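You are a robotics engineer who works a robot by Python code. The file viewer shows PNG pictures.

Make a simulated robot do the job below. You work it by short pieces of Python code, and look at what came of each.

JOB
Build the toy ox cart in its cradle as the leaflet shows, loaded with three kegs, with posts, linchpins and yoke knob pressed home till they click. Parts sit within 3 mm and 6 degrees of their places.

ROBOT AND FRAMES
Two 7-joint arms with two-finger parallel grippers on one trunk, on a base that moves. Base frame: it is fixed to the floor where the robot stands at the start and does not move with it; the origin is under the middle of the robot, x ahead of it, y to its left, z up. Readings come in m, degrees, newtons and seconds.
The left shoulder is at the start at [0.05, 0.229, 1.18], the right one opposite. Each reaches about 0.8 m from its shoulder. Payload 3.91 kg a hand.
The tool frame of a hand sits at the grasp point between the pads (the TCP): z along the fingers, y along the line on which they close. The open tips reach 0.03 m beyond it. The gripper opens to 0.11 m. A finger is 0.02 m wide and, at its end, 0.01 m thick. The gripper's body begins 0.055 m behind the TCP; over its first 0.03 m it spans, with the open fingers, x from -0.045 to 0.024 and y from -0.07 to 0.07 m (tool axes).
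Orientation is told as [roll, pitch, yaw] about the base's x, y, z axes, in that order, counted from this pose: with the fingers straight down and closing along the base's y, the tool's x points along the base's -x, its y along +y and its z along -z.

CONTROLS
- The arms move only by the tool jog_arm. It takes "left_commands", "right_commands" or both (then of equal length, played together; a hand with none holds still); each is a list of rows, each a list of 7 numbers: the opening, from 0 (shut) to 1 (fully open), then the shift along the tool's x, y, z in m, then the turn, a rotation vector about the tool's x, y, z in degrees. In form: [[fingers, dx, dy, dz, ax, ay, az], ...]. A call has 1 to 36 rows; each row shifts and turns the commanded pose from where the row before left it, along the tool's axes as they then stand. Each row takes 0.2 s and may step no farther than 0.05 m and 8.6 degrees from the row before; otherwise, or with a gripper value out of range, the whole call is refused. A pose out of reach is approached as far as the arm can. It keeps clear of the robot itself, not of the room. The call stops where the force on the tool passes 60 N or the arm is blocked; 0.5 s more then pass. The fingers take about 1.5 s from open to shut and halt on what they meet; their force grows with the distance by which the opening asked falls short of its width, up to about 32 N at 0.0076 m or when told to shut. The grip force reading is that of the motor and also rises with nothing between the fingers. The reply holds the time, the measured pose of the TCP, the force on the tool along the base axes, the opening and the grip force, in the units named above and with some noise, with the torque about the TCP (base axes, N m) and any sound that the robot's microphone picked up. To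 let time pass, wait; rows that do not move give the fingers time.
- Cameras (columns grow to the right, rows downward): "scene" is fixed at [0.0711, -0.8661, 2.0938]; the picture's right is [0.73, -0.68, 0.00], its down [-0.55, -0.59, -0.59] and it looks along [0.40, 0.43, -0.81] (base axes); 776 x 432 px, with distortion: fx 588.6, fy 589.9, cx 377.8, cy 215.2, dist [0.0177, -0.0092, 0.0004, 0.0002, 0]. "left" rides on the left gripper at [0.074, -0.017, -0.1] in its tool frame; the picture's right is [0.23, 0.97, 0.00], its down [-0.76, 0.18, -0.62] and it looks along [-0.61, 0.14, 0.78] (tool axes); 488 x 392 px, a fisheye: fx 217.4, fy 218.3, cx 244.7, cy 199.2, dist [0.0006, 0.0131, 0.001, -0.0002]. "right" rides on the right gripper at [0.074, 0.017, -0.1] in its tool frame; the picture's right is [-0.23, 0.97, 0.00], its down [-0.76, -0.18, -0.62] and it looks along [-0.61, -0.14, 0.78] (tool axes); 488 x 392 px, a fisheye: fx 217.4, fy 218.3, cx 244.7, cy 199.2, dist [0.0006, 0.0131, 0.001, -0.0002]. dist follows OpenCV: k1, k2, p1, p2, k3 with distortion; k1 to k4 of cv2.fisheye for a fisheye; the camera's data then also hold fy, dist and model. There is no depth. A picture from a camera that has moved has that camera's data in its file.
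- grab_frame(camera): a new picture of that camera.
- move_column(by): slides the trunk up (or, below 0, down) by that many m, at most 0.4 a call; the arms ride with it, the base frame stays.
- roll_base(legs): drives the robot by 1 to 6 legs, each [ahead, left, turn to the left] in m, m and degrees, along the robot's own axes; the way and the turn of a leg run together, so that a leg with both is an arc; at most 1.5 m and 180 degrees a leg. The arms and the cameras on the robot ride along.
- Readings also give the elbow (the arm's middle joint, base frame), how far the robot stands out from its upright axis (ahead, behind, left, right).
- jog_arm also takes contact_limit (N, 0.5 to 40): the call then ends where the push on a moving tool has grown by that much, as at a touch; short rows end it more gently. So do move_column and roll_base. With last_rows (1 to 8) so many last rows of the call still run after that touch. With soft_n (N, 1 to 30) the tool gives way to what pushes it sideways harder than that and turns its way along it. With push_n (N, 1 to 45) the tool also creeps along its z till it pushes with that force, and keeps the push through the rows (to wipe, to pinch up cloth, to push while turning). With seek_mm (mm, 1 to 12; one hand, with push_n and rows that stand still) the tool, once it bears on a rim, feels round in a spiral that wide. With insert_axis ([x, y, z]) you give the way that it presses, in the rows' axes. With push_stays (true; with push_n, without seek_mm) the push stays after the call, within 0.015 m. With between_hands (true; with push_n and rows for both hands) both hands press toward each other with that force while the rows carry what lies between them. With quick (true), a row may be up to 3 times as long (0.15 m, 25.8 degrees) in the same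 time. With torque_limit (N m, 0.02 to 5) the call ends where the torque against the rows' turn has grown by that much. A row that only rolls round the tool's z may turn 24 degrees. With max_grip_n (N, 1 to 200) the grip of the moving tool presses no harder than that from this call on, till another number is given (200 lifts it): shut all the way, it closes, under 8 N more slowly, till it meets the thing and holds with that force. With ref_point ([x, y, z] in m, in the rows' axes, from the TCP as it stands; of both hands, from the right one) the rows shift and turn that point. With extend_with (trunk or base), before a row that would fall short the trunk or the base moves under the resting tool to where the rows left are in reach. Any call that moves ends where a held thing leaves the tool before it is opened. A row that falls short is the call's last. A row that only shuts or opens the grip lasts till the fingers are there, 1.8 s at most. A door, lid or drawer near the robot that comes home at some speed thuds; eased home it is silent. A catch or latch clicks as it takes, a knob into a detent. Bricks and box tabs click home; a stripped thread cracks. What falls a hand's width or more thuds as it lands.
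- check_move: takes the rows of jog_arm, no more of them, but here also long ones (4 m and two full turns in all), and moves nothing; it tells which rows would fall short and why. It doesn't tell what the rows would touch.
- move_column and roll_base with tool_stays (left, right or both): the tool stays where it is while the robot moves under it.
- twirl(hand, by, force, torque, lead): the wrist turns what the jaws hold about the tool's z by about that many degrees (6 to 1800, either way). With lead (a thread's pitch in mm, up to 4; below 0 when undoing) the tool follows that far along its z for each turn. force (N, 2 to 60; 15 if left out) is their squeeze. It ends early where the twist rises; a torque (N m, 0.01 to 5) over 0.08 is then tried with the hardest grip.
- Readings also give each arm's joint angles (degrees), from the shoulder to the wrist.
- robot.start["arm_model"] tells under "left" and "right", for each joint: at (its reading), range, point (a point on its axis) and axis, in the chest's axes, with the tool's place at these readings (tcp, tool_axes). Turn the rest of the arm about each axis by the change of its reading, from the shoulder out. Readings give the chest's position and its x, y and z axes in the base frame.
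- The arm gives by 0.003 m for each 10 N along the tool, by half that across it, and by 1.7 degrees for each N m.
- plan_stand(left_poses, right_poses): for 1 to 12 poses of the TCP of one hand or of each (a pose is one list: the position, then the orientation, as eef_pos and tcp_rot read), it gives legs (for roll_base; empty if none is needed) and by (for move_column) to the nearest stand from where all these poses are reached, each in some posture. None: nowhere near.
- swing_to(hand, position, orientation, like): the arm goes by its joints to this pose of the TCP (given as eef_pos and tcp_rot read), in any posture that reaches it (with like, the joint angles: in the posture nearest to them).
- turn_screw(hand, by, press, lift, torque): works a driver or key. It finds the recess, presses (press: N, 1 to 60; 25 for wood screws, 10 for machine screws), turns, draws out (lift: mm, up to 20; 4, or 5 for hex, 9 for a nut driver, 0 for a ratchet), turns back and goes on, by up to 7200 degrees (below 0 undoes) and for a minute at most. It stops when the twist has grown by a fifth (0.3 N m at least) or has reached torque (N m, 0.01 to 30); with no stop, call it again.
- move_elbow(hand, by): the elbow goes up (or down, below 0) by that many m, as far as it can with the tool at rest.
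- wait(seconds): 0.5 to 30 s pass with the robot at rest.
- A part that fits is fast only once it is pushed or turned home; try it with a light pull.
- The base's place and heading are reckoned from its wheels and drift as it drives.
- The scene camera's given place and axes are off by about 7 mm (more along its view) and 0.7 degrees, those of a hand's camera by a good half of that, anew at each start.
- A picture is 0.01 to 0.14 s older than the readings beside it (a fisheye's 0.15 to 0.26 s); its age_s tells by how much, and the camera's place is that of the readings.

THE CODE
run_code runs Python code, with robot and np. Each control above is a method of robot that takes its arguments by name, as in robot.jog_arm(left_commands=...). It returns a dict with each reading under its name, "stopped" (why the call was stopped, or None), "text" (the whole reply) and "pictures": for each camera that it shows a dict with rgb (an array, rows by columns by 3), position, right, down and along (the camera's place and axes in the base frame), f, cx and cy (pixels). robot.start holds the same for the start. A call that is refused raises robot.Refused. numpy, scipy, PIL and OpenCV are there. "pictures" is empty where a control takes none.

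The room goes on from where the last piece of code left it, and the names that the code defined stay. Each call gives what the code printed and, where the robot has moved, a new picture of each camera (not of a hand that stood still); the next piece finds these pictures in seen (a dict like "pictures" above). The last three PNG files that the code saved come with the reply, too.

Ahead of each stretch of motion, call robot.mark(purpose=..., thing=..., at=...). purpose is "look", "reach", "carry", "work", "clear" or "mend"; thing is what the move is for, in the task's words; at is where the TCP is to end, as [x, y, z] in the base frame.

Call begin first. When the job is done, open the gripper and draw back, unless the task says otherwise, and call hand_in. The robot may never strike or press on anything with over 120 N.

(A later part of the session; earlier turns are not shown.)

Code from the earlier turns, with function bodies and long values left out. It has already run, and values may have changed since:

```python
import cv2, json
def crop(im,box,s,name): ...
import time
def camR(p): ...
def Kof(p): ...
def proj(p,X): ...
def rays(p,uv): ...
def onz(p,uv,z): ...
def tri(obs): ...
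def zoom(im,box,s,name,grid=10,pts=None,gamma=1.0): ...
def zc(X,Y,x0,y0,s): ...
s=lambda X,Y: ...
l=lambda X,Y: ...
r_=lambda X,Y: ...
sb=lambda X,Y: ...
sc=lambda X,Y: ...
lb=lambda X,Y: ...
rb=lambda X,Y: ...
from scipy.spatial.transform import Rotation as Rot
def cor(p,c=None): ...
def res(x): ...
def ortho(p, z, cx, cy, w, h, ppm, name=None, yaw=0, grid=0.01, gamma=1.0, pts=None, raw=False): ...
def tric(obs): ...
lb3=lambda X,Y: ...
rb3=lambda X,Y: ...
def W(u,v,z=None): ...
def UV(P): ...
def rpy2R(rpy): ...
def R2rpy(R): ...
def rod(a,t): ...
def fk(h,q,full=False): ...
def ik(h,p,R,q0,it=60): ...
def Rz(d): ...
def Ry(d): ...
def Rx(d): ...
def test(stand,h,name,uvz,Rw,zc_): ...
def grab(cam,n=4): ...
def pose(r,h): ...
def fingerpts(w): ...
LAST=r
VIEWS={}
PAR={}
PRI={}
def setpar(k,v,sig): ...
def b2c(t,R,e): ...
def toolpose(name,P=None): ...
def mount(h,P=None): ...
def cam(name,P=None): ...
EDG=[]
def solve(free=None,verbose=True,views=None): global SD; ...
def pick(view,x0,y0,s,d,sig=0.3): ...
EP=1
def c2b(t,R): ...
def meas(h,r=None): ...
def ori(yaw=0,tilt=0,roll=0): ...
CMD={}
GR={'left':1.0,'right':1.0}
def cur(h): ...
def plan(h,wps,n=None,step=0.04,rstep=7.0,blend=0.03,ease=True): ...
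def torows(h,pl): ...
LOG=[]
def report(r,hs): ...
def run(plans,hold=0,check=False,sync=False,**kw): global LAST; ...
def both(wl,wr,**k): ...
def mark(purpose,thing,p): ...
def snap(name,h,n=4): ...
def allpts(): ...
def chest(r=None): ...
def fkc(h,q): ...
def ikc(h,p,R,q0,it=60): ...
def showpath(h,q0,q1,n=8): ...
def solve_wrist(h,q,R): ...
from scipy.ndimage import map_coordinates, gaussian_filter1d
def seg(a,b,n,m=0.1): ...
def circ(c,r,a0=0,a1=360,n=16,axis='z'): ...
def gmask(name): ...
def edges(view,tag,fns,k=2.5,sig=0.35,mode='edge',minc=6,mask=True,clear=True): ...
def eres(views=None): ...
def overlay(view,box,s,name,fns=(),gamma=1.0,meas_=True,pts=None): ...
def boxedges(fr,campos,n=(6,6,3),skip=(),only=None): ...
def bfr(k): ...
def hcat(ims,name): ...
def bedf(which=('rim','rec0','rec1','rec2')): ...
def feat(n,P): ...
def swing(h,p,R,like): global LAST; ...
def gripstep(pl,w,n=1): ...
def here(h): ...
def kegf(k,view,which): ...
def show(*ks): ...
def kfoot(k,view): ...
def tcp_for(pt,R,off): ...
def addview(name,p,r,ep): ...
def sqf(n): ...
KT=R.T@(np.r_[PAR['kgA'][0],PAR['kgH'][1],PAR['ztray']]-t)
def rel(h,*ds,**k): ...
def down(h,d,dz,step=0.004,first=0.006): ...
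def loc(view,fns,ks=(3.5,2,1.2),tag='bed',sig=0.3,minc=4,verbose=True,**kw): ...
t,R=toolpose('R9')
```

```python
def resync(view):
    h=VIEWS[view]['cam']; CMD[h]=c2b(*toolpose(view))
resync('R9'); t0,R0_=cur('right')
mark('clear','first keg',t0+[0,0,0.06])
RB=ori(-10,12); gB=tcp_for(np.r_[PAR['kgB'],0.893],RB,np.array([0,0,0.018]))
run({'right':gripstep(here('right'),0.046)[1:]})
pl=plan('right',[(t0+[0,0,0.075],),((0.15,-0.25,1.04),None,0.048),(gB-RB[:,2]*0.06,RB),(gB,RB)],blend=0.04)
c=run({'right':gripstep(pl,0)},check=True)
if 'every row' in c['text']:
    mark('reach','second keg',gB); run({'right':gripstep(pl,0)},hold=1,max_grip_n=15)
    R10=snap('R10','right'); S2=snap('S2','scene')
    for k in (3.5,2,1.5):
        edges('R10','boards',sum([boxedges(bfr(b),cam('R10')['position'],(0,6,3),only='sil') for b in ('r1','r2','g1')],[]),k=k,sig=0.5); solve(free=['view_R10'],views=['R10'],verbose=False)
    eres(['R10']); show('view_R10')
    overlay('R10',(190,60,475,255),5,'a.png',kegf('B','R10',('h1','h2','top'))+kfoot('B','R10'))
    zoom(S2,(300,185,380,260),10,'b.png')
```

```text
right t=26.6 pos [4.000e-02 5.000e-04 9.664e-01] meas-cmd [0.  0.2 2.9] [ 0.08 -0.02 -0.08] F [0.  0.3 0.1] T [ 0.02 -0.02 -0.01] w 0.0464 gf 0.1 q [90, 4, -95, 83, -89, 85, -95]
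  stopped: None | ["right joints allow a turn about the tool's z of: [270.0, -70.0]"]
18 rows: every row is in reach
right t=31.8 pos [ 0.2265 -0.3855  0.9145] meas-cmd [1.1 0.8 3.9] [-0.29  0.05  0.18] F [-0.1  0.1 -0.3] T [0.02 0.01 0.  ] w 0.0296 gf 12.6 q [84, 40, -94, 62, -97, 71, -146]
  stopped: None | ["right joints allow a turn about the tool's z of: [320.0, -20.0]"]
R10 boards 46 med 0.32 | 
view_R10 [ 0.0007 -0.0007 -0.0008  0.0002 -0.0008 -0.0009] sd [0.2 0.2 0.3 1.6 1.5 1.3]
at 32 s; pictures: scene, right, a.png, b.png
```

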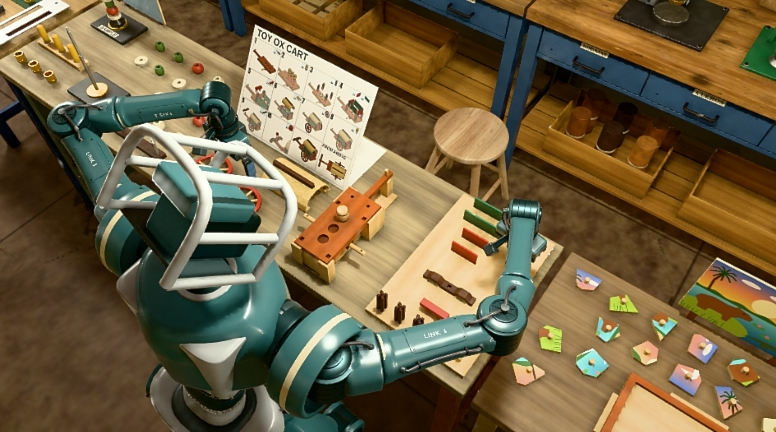

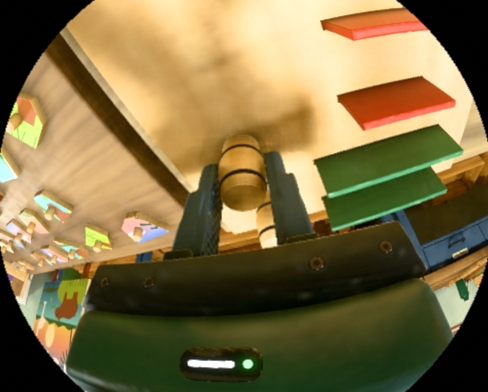

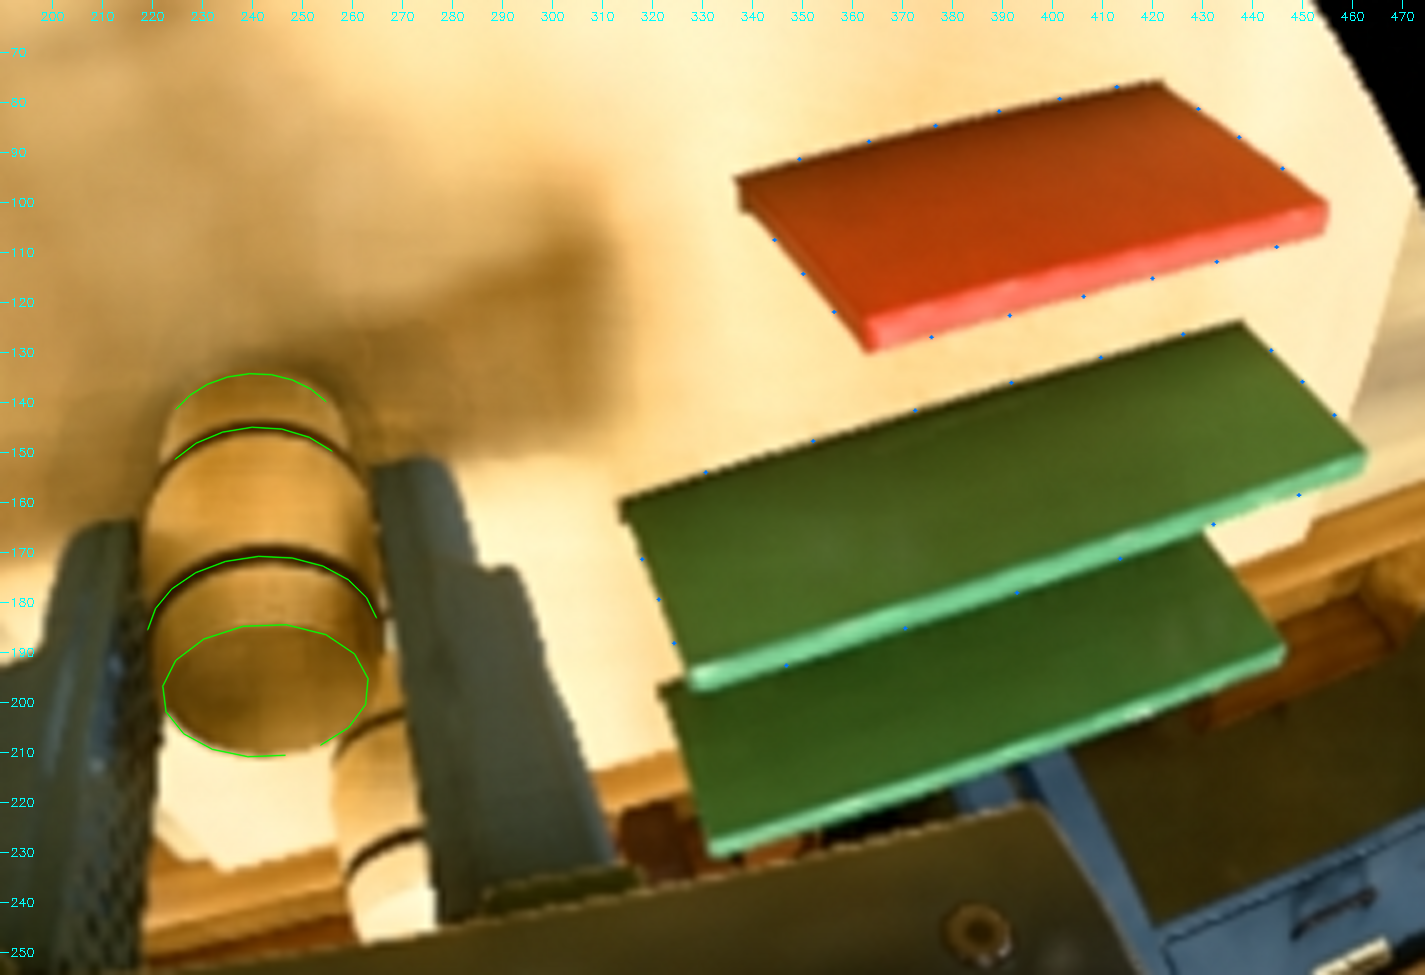

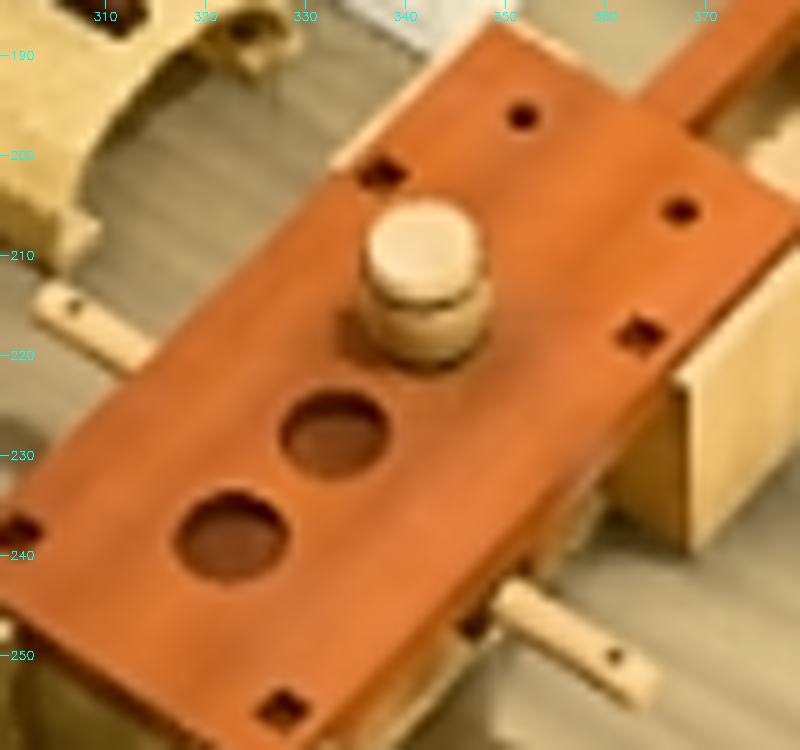

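```python
def kegin(view,k):
    setpar('kgH2',PAR['kg'+k],0.005); cp=cam(view)['position']; a=np.degrees(np.arctan2(cp[1]-PAR['kg'+k][1],cp[0]-PAR['kg'+k][0]))
    zt=lambda P:P['kz'][0]; c=lambda P:P['kgH2']
    hs=[lambda P:circ([*c(P),zt(P)+P['kdim'][3]-P['kdim'][2]],P['kdim'][0],a-55,a+55,9),lambda P:circ([*c(P),zt(P)+P['kdim'][2]],P['kdim'][0],a-75,a+75,11)]
    for kk in (3,1.5):
        edges(view,'held',hs,k=kk,mode='ridge',sig=0.3,mask=False); solve(free=['kgH2'],views=[view],verbose=False)
    eres([view]); EDG[:]=[e for e in EDG if not(e[0]==view and e[5]=='held')]
    t,R=toolpose(view); o=R.T@(np.r_[PAR['kgH2'],PAR['ztray']]-t); print('keg at',PAR['kgH2'],'in tool',o); return o
KT=kegin('R10','B'); resync('R10')
def settle(h):
    global LAST
    LAST=robot.wait(seconds=0.5); report(LAST,[h])
zb=PAR['cart'][6]; Rk=ori(-5,12)
tp=tcp_for((0,0,zb+0.006),Rk,KT); t0=cur('right')[0]
pl=plan('right',[(t0+[0,0,0.07],),((0.09,-0.2,1.035),),(tp+[0,0,0.05],Rk),(tp,Rk)],blend=0.04)
c=run({'right':pl},check=True)
if 'every row' in c['text']:
    mark('carry','second keg',tp); run({'right':pl},hold=3)
    R11=snap('R11','right')
    loc('R11',bedf(('rim','rec0'))+sqf('sqRR')+sqf('sqRL'))
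    t,R=toolpose('R11'); print('keg bottom now',t+R@KT, 'bed',zb)
    overlay('R11',(100,0,400,250),4,'b.png',bedf(),pts=allpts())
```

```text
R10 boards 46 med 0.32 | R10 held 20 med 0.15 | 
keg at [ 0.22919544 -0.3865595 ] in tool [ 6.67308889e-03 -8.88537330e-05  4.56035945e-02]
17 rows: every row is in reach
right t=35.9 pos [-0.0022 -0.0021  0.9888] meas-cmd [ 0.7 -2.5  1.8] [ 0.39 -0.03 -0.17] F [ 0.1  0.  -0.6] T [-0.02 -0.02  0.03] w 0.0296 gf 13.2 q [94, 6, -94, 101, -99, 87, -79]
  stopped: None | ["right joints allow a turn about the tool's z of: [260.0, -90.0]"]
R11 bed 53 med 0.14 | 
view corr [-0.4 -0.5 -2.4] [ 0.01 -0.04  0.06] tool [-0.0019 -0.0023  0.9861]
keg bottom now [ 0.00110262 -0.00243034  0.94013082] bed 0.9350390892139548
at 36 s; pictures: scene, right, b.png
```

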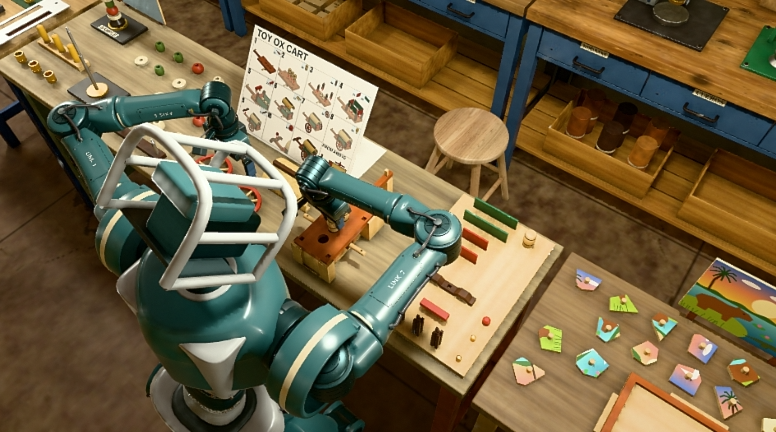

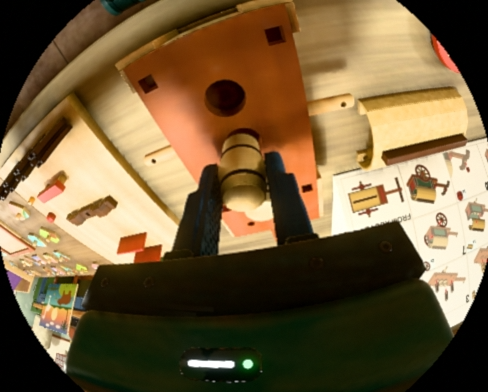

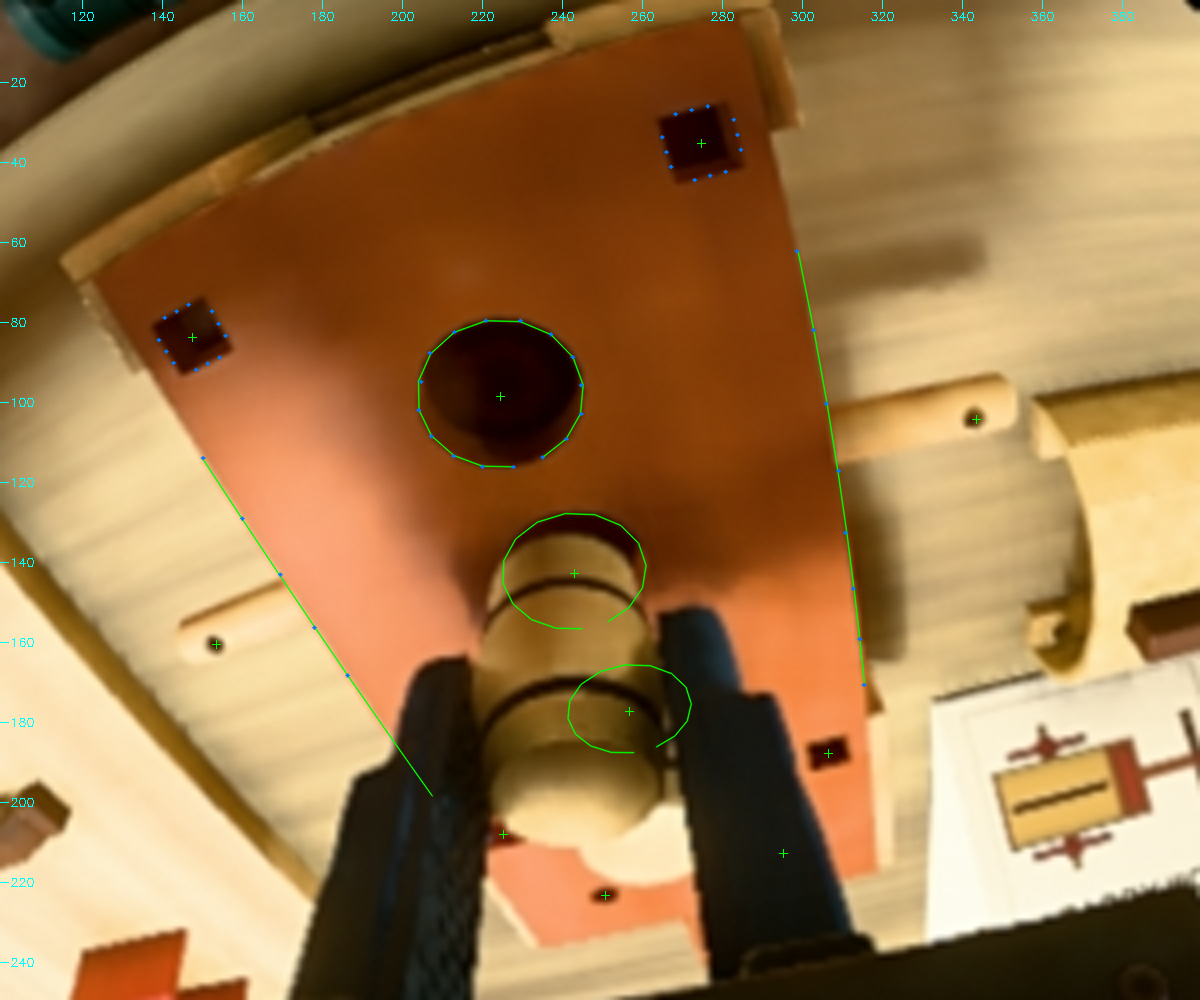

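```python
def resync(view):
    h=VIEWS[view]['cam']; CMD[h]=(c2b(*toolpose(view))[0],CMD[h][1])
def run(plans,hold=0,check=False,sync=False,**kw):
    global LAST
    rows={h:torows(h,pl) for h,pl in plans.items()}; n=max(len(x) for x in rows.values())+hold
    for h in rows: rows[h]+=[[rows[h][-1][0],0,0,0,0,0,0]]*(n-len(rows[h]))
    args={h+'_commands':x for h,x in rows.items()}
    if check:
        r=robot.check_move(**args); print(n,'rows:',r['text']); return r
    r=robot.jog_arm(**args,**kw); LAST=r
    for h,pl in plans.items():
        CMD[h]=c2b(pl[-1][0],pl[-1][1]); GR[h]=pl[-1][2]
    LOG.append((r['time'],{h:(CMD[h],pose(r,h)) for h in plans},r['stopped']))
    report(r,plans)
    if r['stopped'] or sync:
        for h in plans:
            t,R=pose(r,h); CMD[h]=(t,CMD[h][1] if np.degrees(Rot.from_matrix(R@CMD[h][1].T).magnitude())<0.8 else R)
    return r
def report(r,hs):
    for h in hs:
        t,R=meas(h,r); tc,Rc=cur(h); Q=Rz(-np.degrees(PAR['ep%d'%EP][2]))
        f=r.get(h+'_mean force',r[h+'_ft_force']); fm=lambda a,n:'['+' '.join('%.*f'%(n,x) for x in a)+']'
        print('%s t=%.1f pos'%(h,r['time']),fm(t,4),'meas-cmd',fm((t-tc)*1000,1),fm(np.degrees(Rot.from_matrix(R@Rc.T).as_rotvec()),2),'F',fm(Q@np.array(f),1),'T',fm(Q@np.array(r[h+'_ft_torque']),2),'w',r[h+'_gripper_width'],'gf',r[h+'_finger_force'],'q',fm(r[h+'_joint angles'],0))
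    known=('time','left_','right_','trunk travel','robot x','stands out','chest','right joints allow','left joints allow')
    ex=[x for x in r['text'].split('\n') if not x.startswith(known)]
    if ex: print('  ',ex)
np.set_printoptions(suppress=True,precision=4)
resync('R11')
run({'right':down('right',(-0.0011,0.0024),0.017,step=0.003,first=0.002)},contact_limit=3); settle('right')
R12=snap('R12','right')
loc('R12',bedf(('rim','rec0'))+sqf('sqRR')+sqf('sqRL'))
t,R=toolpose('R12'); print('keg bottom now',t+R@KT, 'bed',zb)
overlay('R12',(170,70,330,240),5,'b.png',bedf(),gamma=0.7);
```

```text
right t=37.2 pos [-0.0028 0.0009 0.9841] meas-cmd [0.2 0.8 15.0] [0.29 -0.03 -0.19] F [-0.1 -0.4 -0.4] T [-0.04 -0.01 0.01] w 0.0296 gf 12.4 q [93 5 -95 100 -99 87 -78]
   ["stopped in row 4 (right hand): the force on the tool changed by as much as was asked; the commanded pose now lies on the row's line, as far along as the tool got"]
right t=37.7 pos [-0.0027 0.0010 0.9842] meas-cmd [0.1 0.1 0.1] [0.29 -0.03 -0.19] F [0.1 -0.4 -0.1] T [-0.06 0.00 0.00] w 0.0296 gf 12.7 q [93 5 -95 100 -99 87 -78]
R12 bed 51 med 0.18 | 
view corr [-0.2 -0.7 -2.7] [ 0.01 -0.01  0.09] tool [-0.0029  0.0009  0.9807]
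keg bottom now [0.     0.0008 0.9347] bed 0.9350390892139548
at 38 s; pictures: scene, right, b.png
```

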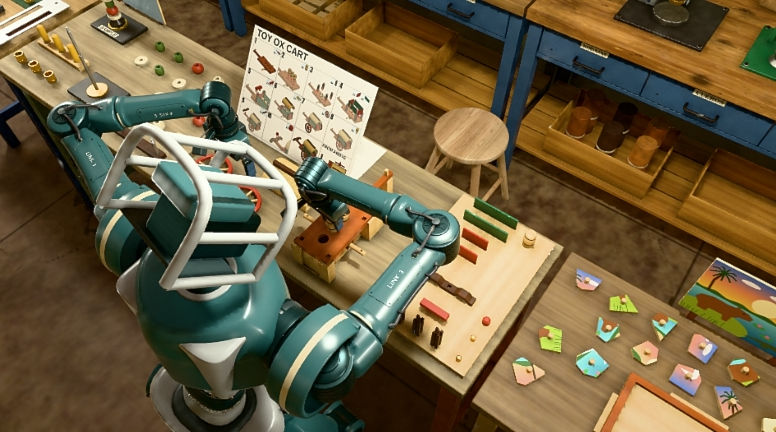

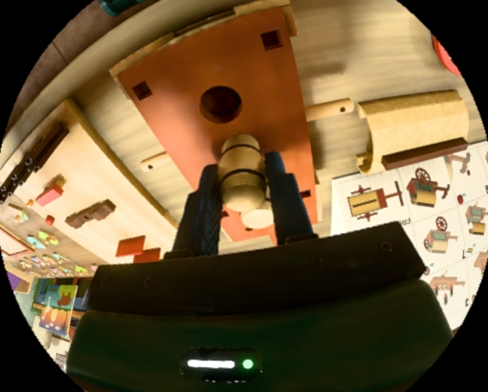

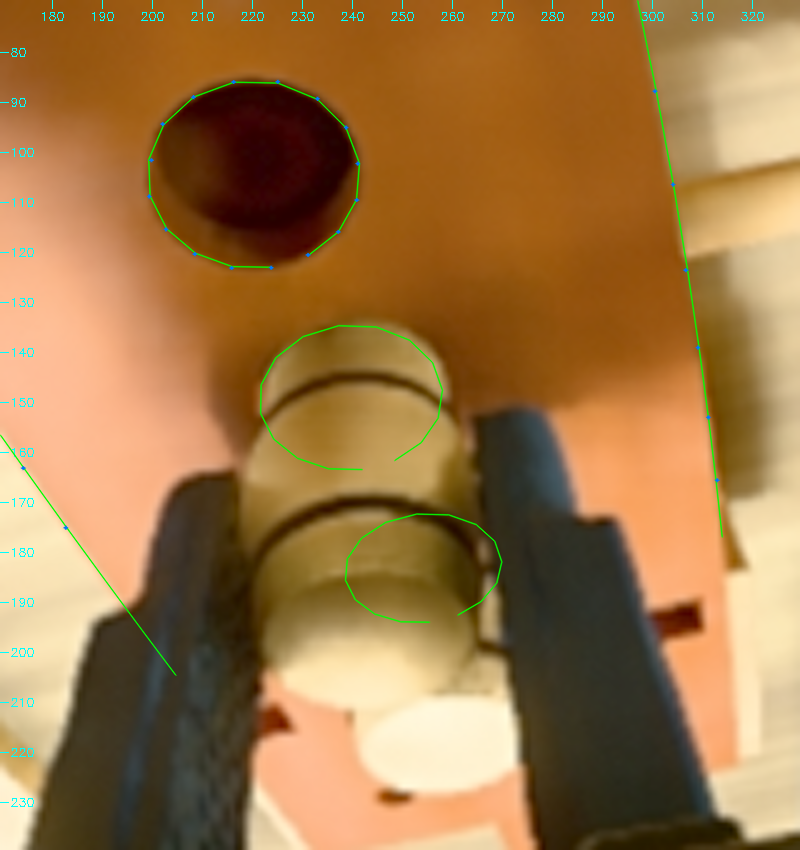

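```python
for k in ('R7','R8','R9'): PRI['view_'+k][1][:3]=0.0012
t0_=time.time(); solve(verbose=False); print(time.time()-t0_)
show('ep1','cart','bedim','sq','mnt_right','fing','ztray','kfoot','kgC',*[k for k in PAR if k.startswith('view_R')])
KT=kegin('R10','B'); zb=PAR['cart'][6]
t,R=toolpose('R12'); kb=t+R@KT; print('keg bottom now',kb,'bed',zb); resync('R12')
run({'right':down('right',(0.0003-kb[0],-kb[1]),0.012,step=0.002,first=0.0)},contact_limit=6); settle('right')
R13=snap('R13','right')
loc('R13',bedf(('rim','rec0'))+sqf('sqRR')+sqf('sqRL'))
t,R=toolpose('R13'); print('keg bottom now',t+R@KT, 'bed',zb)
overlay('R13',(170,70,330,240),5,'b.png',bedf(),gamma=0.7);
```

```text
31.93861985206604
ep1 [ 0.5563 -0.1955  0.1651] sd [0.6 0.4 1.5]
cart [0.0678 0.0409 0.1038 0.0249 0.0379 0.0854 0.9368 0.9185 0.2138 0.9544] sd [0.2 0.1 0.3 0.3 0.1 0.3 1.5 1.5 2.1 2.8]
bedim [-0.085   0.122   0.0509  0.0134] sd [5.  5.  0.1 0. ]
sq [0.0051] sd [0.]
mnt_right [-0.0001  0.0008  0.0044 -0.0032 -0.0029 -0.0013] sd [0.5 0.3 1.4 1.2 1.3 1.4]
fing [0.0269 0.0096 0.0004] sd [1.5 0.2 0.2]
ztray [0.8672] sd [1.6]
kfoot [0.0131] sd [0.4]
kgC [ 0.2936 -0.3835] sd [1.  0.6]
view_R0 [-0.0003  0.0002  0.0003 -0.0001 -0.0002 -0.0001] sd [0.9 0.9 0.8 1.6 1.5 1.5]
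view_R1 [ 0.0001  0.0003  0.0006  0.0007  0.0008 -0.0003] sd [0.7 0.7 0.7 1.4 1.4 1.2]
view_R2 [-0.0016  0.     -0.0001 -0.0007 -0.0002  0.0002] sd [0.6 0.5 0.7 1.5 1.5 1.2]
view_R3 [ 0.0012  0.0001  0.0024  0.0001 -0.0002 -0.0004] sd [0.9 0.8 1.2 1.7 1.7 1.6]
view_R4 [-0.0015  0.002  -0.0013  0.0009 -0.0001  0.0003] sd [0.6 0.6 0.8 1.6 1.6 1.3]
view_R5 [ 0.0003  0.0006 -0.0011  0.0001 -0.001  -0.0005] sd [0.5 0.5 0.6 1.6 1.5 1.3]
view_R6 [ 0.0006 -0.0004  0.0051 -0.0003 -0.0001  0.001 ] sd [0.4 0.4 0.4 1.6 1.5 1. ]
view_R7 [ 0.0002 -0.0004  0.0004 -0.0003  0.0004  0.0005] sd [0.4 0.4 0.4 1.6 1.5 1. ]
view_R8 [ 0.0002 -0.0001  0.0012 -0.0008  0.0006  0.0003] sd [0.4 0.4 0.4 1.6 1.5 1.1]
view_R9 [ 0.0001 -0.0011 -0.0004 -0.0006  0.0005 -0.0003] sd [0.4 0.4 0.4 1.6 1.5 1. ]
view_R10 [ 0.0003 -0.     -0.0004  0.0005 -0.0011 -0.0005] sd [0.6 0.5 0.6 1.6 1.6 1.5]
view_R11 [-0.0005 -0.0002 -0.0006  0.0001 -0.0002 -0.0001] sd [0.5 0.4 0.4 1.6 1.6 1. ]
view_R12 [-0.0004 -0.0004 -0.0009  0.0001  0.0002  0.0004] sd [0.5 0.4 0.4 1.6 1.6 1.1]
R10 boards 46 med 0.19 | R10 held 20 med 0.17 | 
keg at [ 0.2296 -0.3857] in tool [ 0.0067 -0.0001  0.0455]
keg bottom now [0.0001 0.0008 0.9366] bed 0.9368082823259585
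right t=39.2 pos [-0.0014 0.0008 0.9825] meas-cmd [1.2 0.6 12.0] [0.29 -0.03 -0.19] F [0.3 -0.8 -0.5] T [-0.04 -0.03 0.01] w 0.0296 gf 11.9 q [93 5 -95 100 -99 87 -79]
   ["stopped in row 5 (right hand): the force on the tool changed by as much as was asked; the commanded pose now lies on the row's line, as far along as the tool got"]
right t=39.7 pos [-0.0014 0.0008 0.9825] meas-cmd [0.0 0.0 0.0] [0.29 -0.03 -0.19] F [0.2 -0.9 0.1] T [-0.05 -0.01 0.02] w 0.0296 gf 12.5 q [93 5 -95 100 -99 87 -79]
R13 bed 53 med 0.09 | 
view corr [ 0.4 -0.9 -0. ] [-0.02  0.04  0.04] tool [-0.0016  0.0007  0.9819]
keg bottom now [0.0013 0.0005 0.936 ] bed 0.9368082823259585
at 40 s; pictures: scene, b.png
```

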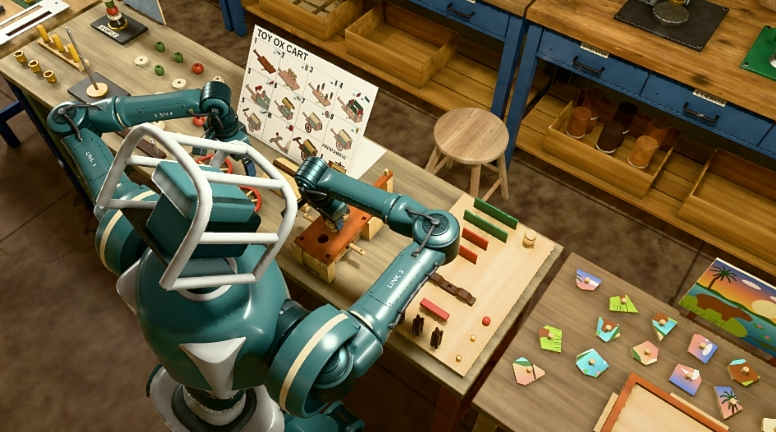

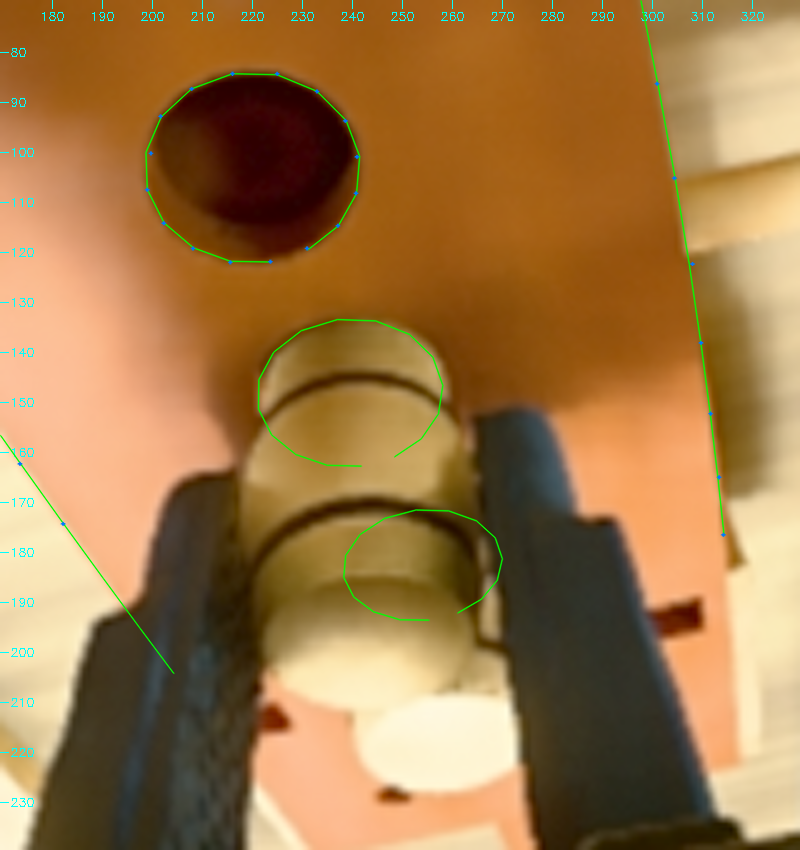

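```python
def seek(h,n,mm,axis=(0,0,-1),rows=3,**kw):
    t,R=cur(h); ax=[float(x) for x in R.T@np.array(axis,float)]
    r=run({h:here(h)*rows},push_n=n,seek_mm=mm,insert_axis=ax,sync=True,**kw); return r
resync('R13'); mark('carry','second keg',cur('right')[0]+[0,0,-0.009])
seek('right',8,3); settle('right')
R14=snap('R14','right')
loc('R14',bedf(('rim','rec0'))+sqf('sqRR')+sqf('sqRL'))
t,R=toolpose('R14'); print('keg bottom now',t+R@KT, 'bed',zb)
overlay('R14',(170,70,330,240),5,'b.png',bedf(),gamma=0.7);
```

```text
right t=54.0 pos [-0.0004 -0.0007 0.9684] meas-cmd [1.2 -1.4 -13.5] [1.14 -0.39 0.70] F [-0.4 -1.9 7.1] T [0.05 0.02 0.01] w 0.029 gf 14.1 q [92 6 -96 101 -102 85 -79]
   ['the right tool went since the first touch: [0.0022, -0.0028, -0.0052]', 'stopped in row 3 (right hand): it sank and bears again, or is held from two sides; the commanded pose is now the measured one']
right t=54.5 pos [-0.0004 -0.0006 0.9684] meas-cmd [0.0 0.1 0.0] [-0.10 0.01 -0.02] F [-1.2 2.2 0.2] T [0.07 0.03 0.02] w 0.029 gf 14.2 q [92 6 -96 101 -102 85 -79]
R14 bed 51 med 0.09 | 
view corr [-1.  -0.  -0.8] [ 0.01  0.01 -0.01] tool [-0.0007 -0.0012  0.9669]
keg bottom now [ 0.0025 -0.0006  0.921 ] bed 0.9368082823259585
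at 55 s; pictures: scene, right, b.png
```

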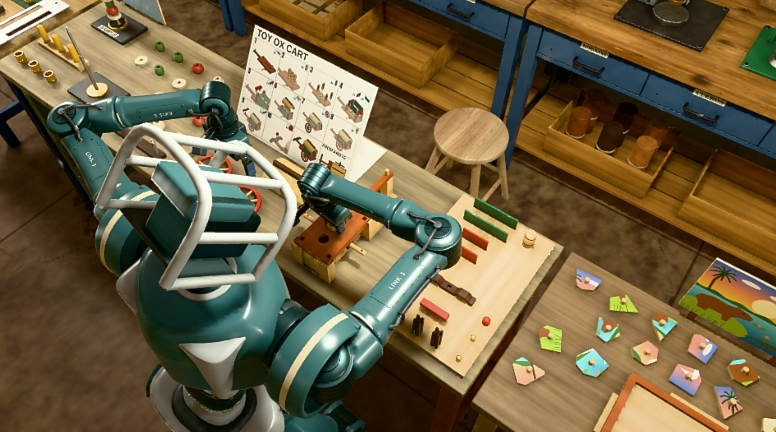

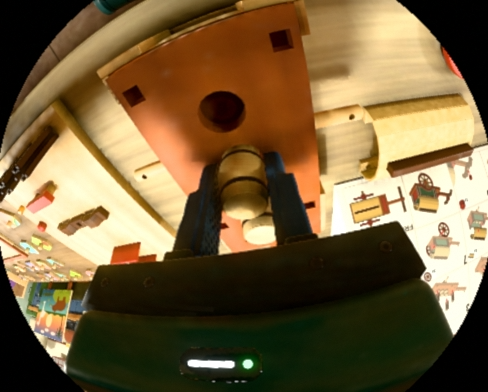

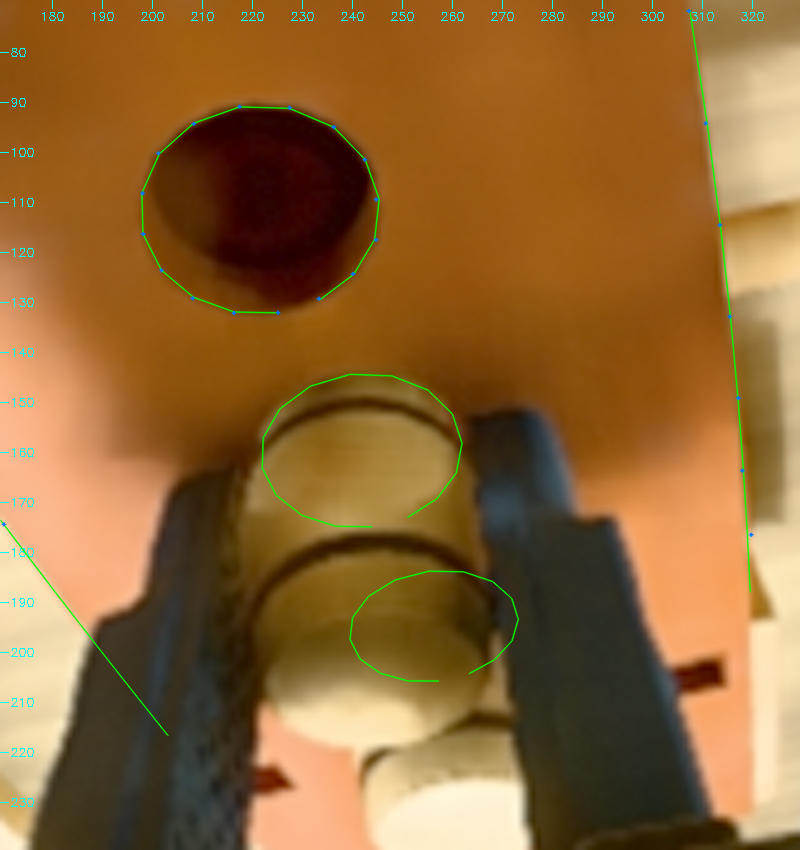

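```python
resync('R14'); t0,R0_=cur('right')
mark('clear','second keg',t0+[0,0,0.06])
RC=ori(-10,26); gC=tcp_for(np.r_[PAR['kgC'],0.893],RC,np.array([0,0,0.016]))
run({'right':gripstep(here('right'),0.046)[1:]})
pl=plan('right',[(t0+[0,0,0.075],),((0.17,-0.25,1.04),None,0.048),(gC+[-0.015,0,0.06],RC),(gC,RC)],blend=0.04)
c=run({'right':gripstep(pl,0)},check=True)
if 'every row' in c['text']:
    mark('reach','third keg',gC); run({'right':gripstep(pl,0)},hold=1,max_grip_n=28)
    R15=snap('R15','right'); S3=snap('S3','scene')
    for k in (3.5,2,1.5):
        edges('R15','boards',sum([boxedges(bfr(b),cam('R15')['position'],(0,6,3),only='sil') for b in ('r2','g1','g2')],[]),k=k,sig=0.5); solve(free=['view_R15'],views=['R15'],verbose=False)
    eres(['R15']); show('view_R15')
    overlay('R15',(190,30,475,235),5,'a.png',kegf('C','R15',('h1','h2','top'))+kfoot('C','R15'))
    tops=[circ([u,0,zb-0.009+0.046],0.0119) for u in (0.038,0)]
    overlay('S3',(300,185,380,260),10,'b.png',tops)
```

```text
right t=55.3 pos [0.0004 -0.0018 0.9691] meas-cmd [1.2 -0.6 2.2] [-0.10 0.01 -0.02] F [-0.6 1.1 0.2] T [-0.02 0.01 0.02] w 0.0462 gf 0.1 q [92 6 -96 101 -102 85 -79]
19 rows: every row is in reach
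right t=60.4 pos [0.2854 -0.3830 0.9101] meas-cmd [-1.4 -0.7 2.7] [-0.27 0.05 0.11] F [-0.3 -0.2 -0.0] T [-0.02 0.01 0.00] w 0.029 gf 24.6 q [81 35 -93 55 -107 58 -144]
R15 boards 26 med 0.31 | 
view_R15 [-0.0002  0.0001  0.0006 -0.0004  0.0035  0.0019] sd [0.3 0.1 0.3 1.5 1.5 1.5]
at 60 s; pictures: scene, right, a.png, b.png
```

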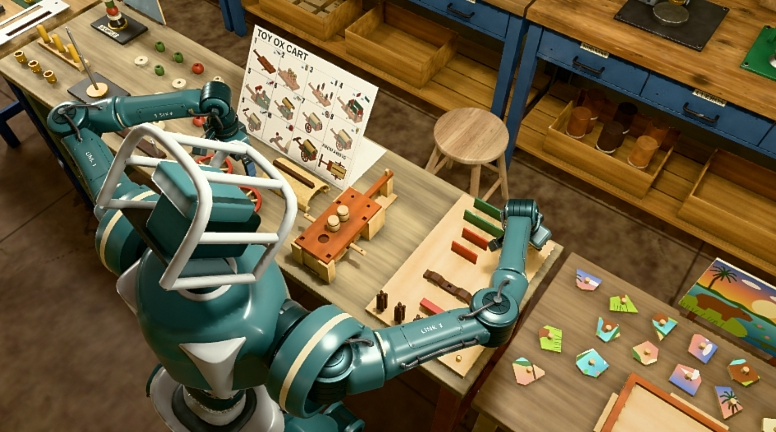

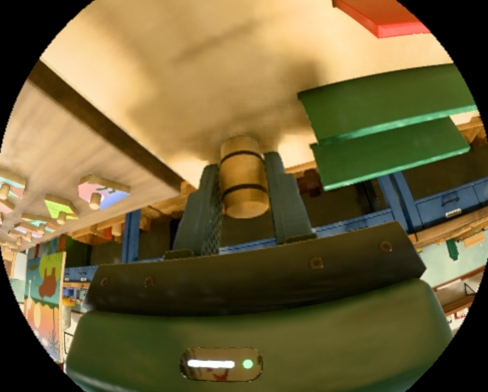

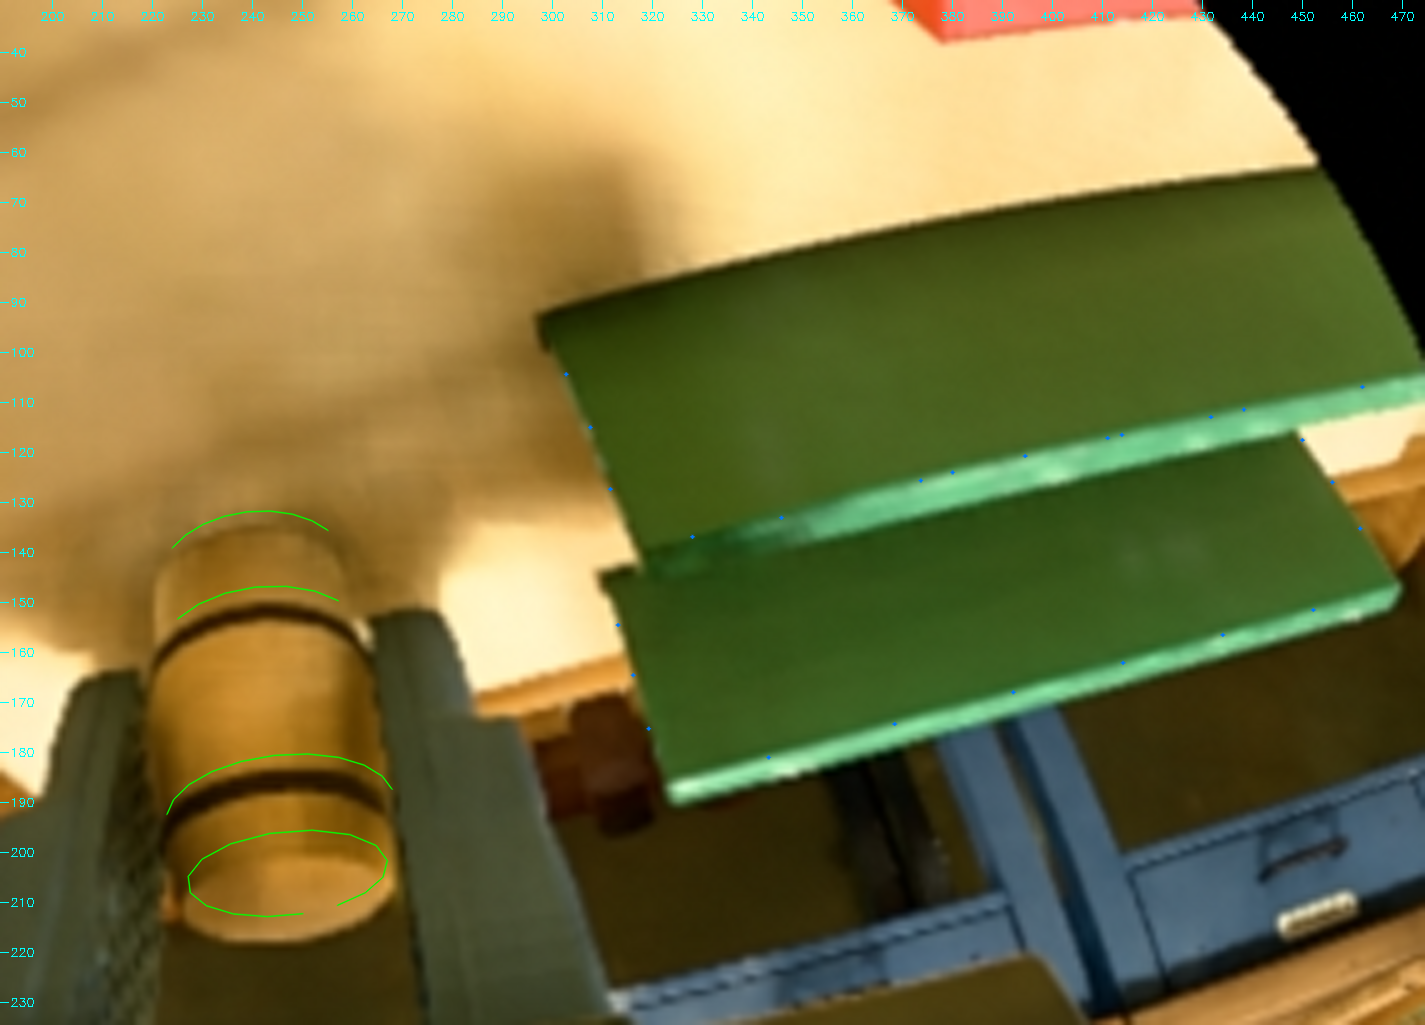

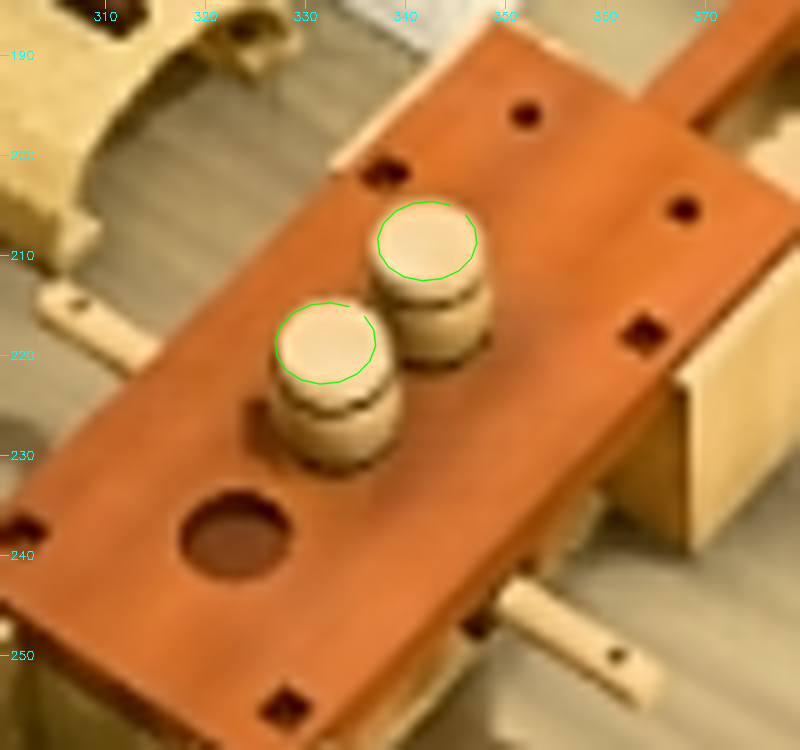

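```python
EDG[:]=[e for e in EDG if e[0]!='R15']
pick('R15',190,30,5,{'g1:bnr':(536,316),'g2:bnr':(598,572),'g2:tfr':(672,806),'g2:tfl':(1399,606),'g2:tnl':(1401,586)},0.6)
PRI['view_R15'][1][:3]=0.002
solve(free=['view_R15'],views=['R15'],verbose=False)
for k in (2,1.5):
    edges('R15','boards',boxedges(bfr('g1'),cam('R15')['position'],(0,6,3),only='sil')+boxedges(bfr('g2'),cam('R15')['position'],(0,6,3),only='sil',skip=[(1,-1,-1)]),k=k,sig=0.5); solve(free=['view_R15'],views=['R15'],verbose=False)
show('view_R15'); KT=kegin('R15','C'); PAR['kgC']=PAR['kgH2'].copy()
overlay('R15',(190,60,475,235),5,'a.png',kegf('C','R15',('h1','h2','top'))+kfoot('C','R15')); resync('R15')
Rk=ori(-5,26); tp=tcp_for((-0.038,0,zb+0.006),Rk,KT); t0=cur('right')[0]
pl=plan('right',[(t0+[0,0,0.07],),((0.10,-0.2,1.04),),(tp+[0,0,0.055],Rk),(tp,Rk)],blend=0.04)
print(tp, 'camera',tp+Rk@mount('right')[0]); c=run({'right':pl},check=True)
```

```text
view_R15 [-0.001   0.     -0.0026  0.0004 -0.0011 -0.0006] sd [0.3 0.1 0.2 1.5 1.6 1.4]
R15 boards 25 med 0.23 | R15 held 20 med 0.21 | 
keg at [ 0.294 -0.385] in tool [ 0.0092 -0.0004  0.04  ]
[-0.0472  0.0012  0.9828] camera [-0.1533  0.0281  1.0385]
19 rows: every row is in reach
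at 60 s; pictures: scene, a.png
```

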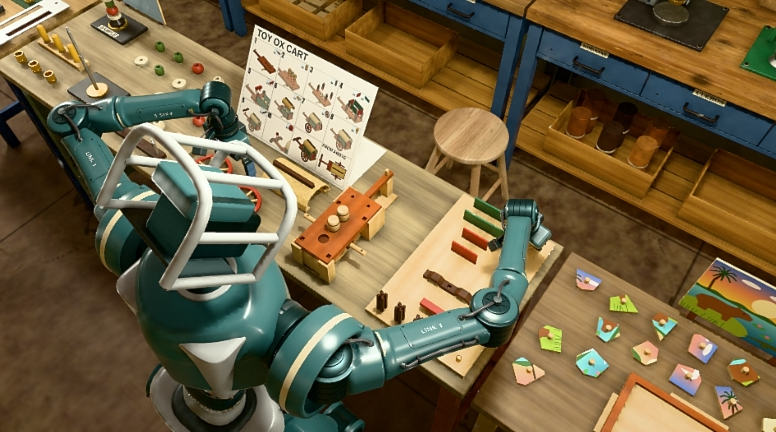

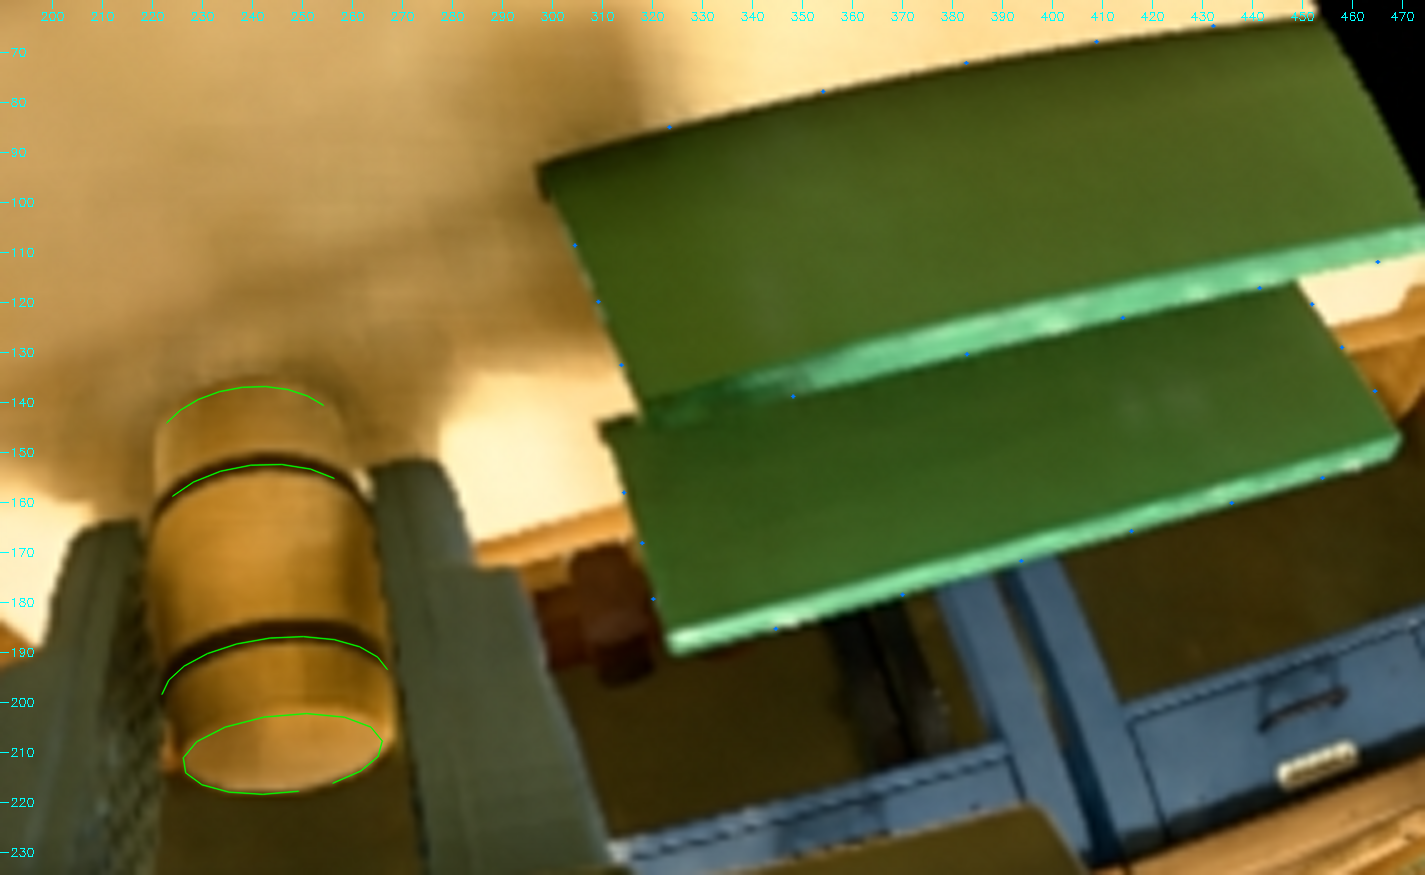

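```python
import inspect
RS=[5]
def edges(view,tag,fns,k=2.5,sig=0.35,mode='edge',minc=6,mask=True,clear=True,rs=5,pol=0):
    if clear: EDG[:]=[e for e in EDG if not(e[0]==view and e[5]==tag)]
    v=VIEWS[view]; c=cam(view); im=v['p']['rgb'].astype(np.float32)
    if 'mask' not in v: v['mask']=gmask(view)
    keep=[];U=[];N=[]
    for fn in fns:
        uv=proj(c,fn(PAR)); tg=np.gradient(uv,axis=0); tg/=np.linalg.norm(tg,axis=1)[:,None]+1e-9; nr=np.c_[-tg[:,1],tg[:,0]]
        ex=1.5 if mode=='edge' else rs*0.375
        s=np.arange(-k-ex,k+ex+0.01,0.125); idx=[]
        for i in range(len(uv)):
            x,y=int(round(uv[i,0])),int(round(uv[i,1]))
            if not(3<x<im.shape[1]-4 and 3<y<im.shape[0]-4) or (mask and not v['mask'][y,x]): continue
            Q=uv[i]+s[:,None,None]*nr[i]+np.array([-0.8,0,0.8])[None,:,None]*tg[i]
            pr=cv2.remap(im,Q[...,0].astype(np.float32),Q[...,1].astype(np.float32),cv2.INTER_CUBIC).mean(1)
            if mode=='edge': g=np.linalg.norm(gaussian_filter1d(pr,4,axis=0,order=1),axis=1)*8
            else: g=gaussian_filter1d(pr.sum(1),rs,order=2)*64/1.7
            gi=np.where(np.abs(s)<=k,g*np.exp(-0.5*(s/(1.3*k))**2),-1); j=gi.argmax()
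            while 0<j<len(s)-1 and max(g[j-1],g[j+1])>g[j]: j+=1 if g[j+1]>g[j-1] else -1
            if abs(s[j])>=k or g[j]<minc: continue
            off=s[j]+0.125*0.5*(g[j-1]-g[j+1])/(g[j-1]-2*g[j]+g[j+1]-1e-9)
            idx.append(i);U.append(uv[i]+off*nr[i]);N.append(nr[i])
        if idx: keep.append((fn,np.array(idx)))
    if keep: EDG.append((view,lambda P,keep=keep:np.concatenate([f(P)[i] for f,i in keep]),np.array(U),np.array(N),sig,tag))
    return len(U)
a_=np.degrees(np.arctan2(*(cam('R15')['position'][:2]-PAR['kgC'])[::-1]))
setpar('h3',np.r_[PAR['kgC'],0],[0.003,0.003,0.0007]); c3=lambda P,z:[P['h3'][0],P['h3'][1],z+P['h3'][2]]
hs=[lambda P:circ(c3(P,P['kz'][0]+P['kdim'][3]-P['kdim'][2]),P['kdim'][0],a_-60,a_+60,9),lambda P:circ(c3(P,P['kz'][0]+P['kdim'][2]),P['kdim'][0],a_-65,a_+65,11)]
ft=[lambda P:circ(c3(P,P['ztray'][0]),P['kfoot'][0],a_-70,a_+70,9)]
for kk in (3,2):
    edges('R15','held',hs,k=kk,mode='ridge',sig=0.3,mask=False,rs=11,minc=3); edges('R15','heldf',ft,k=kk,sig=0.4,mask=False,minc=2); solve(free=['h3'],views=['R15'],verbose=False)
show('h3'); overlay('R15',(205,120,285,225),8,'a.png',hs+ft)
t,R=toolpose('R15'); KT=R.T@(np.array(c3(PAR,PAR['ztray'][0]))-t); print(KT)
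EDG[:]=[e for e in EDG if not e[5].startswith('held')]
tp=tcp_for((-0.038,0,zb+0.006),Rk,KT)
pl=plan('right',[(t0+[0,0,0.07],),((0.10,-0.2,1.04),),(tp+[0,0,0.055],Rk),(tp,Rk)],blend=0.04)
mark('carry','third keg',tp); run({'right':pl},hold=3)
R16=snap('R16','right')
rearf=lambda:[lambda P:seg([P['bedim'][0],-0.02,P['cart'][6]],[P['bedim'][0],0.02,P['cart'][6]],5)]
loc('R16',bedf(('rim',))+sqf('sqRR')+sqf('sqRL'))
t,R=toolpose('R16'); print('keg bottom now',t+R@KT, 'bed',zb)
overlay('R16',(110,40,400,240),5,'b.png',bedf(('rim','rec0'))+[circ(t+R@KT,0.0131,n=32)],pts=allpts());
```

```text
h3 [ 0.294  -0.3849 -0.0006] sd [0.3 0.1 0.3]
[ 0.0096 -0.0003  0.0405]
right t=64.9 pos [-0.0456 0.0013 0.9834] meas-cmd [1.5 0.2 0.0] [0.10 0.09 0.19] F [-0.3 0.2 -0.2] T [-0.03 -0.02 -0.02] w 0.029 gf 24.9 q [93 1 -97 113 -112 95 -62]
R16 bed 31 med 0.15 | 
view corr [ 0.4  0.1 -0.5] [ 0.01  0.01 -0.08] tool [-0.0444  0.0022  0.9826]
keg bottom now [-0.0354  0.0012  0.942 ] bed 0.9368082823259585
at 65 s; pictures: scene, right, a.png, b.png
```

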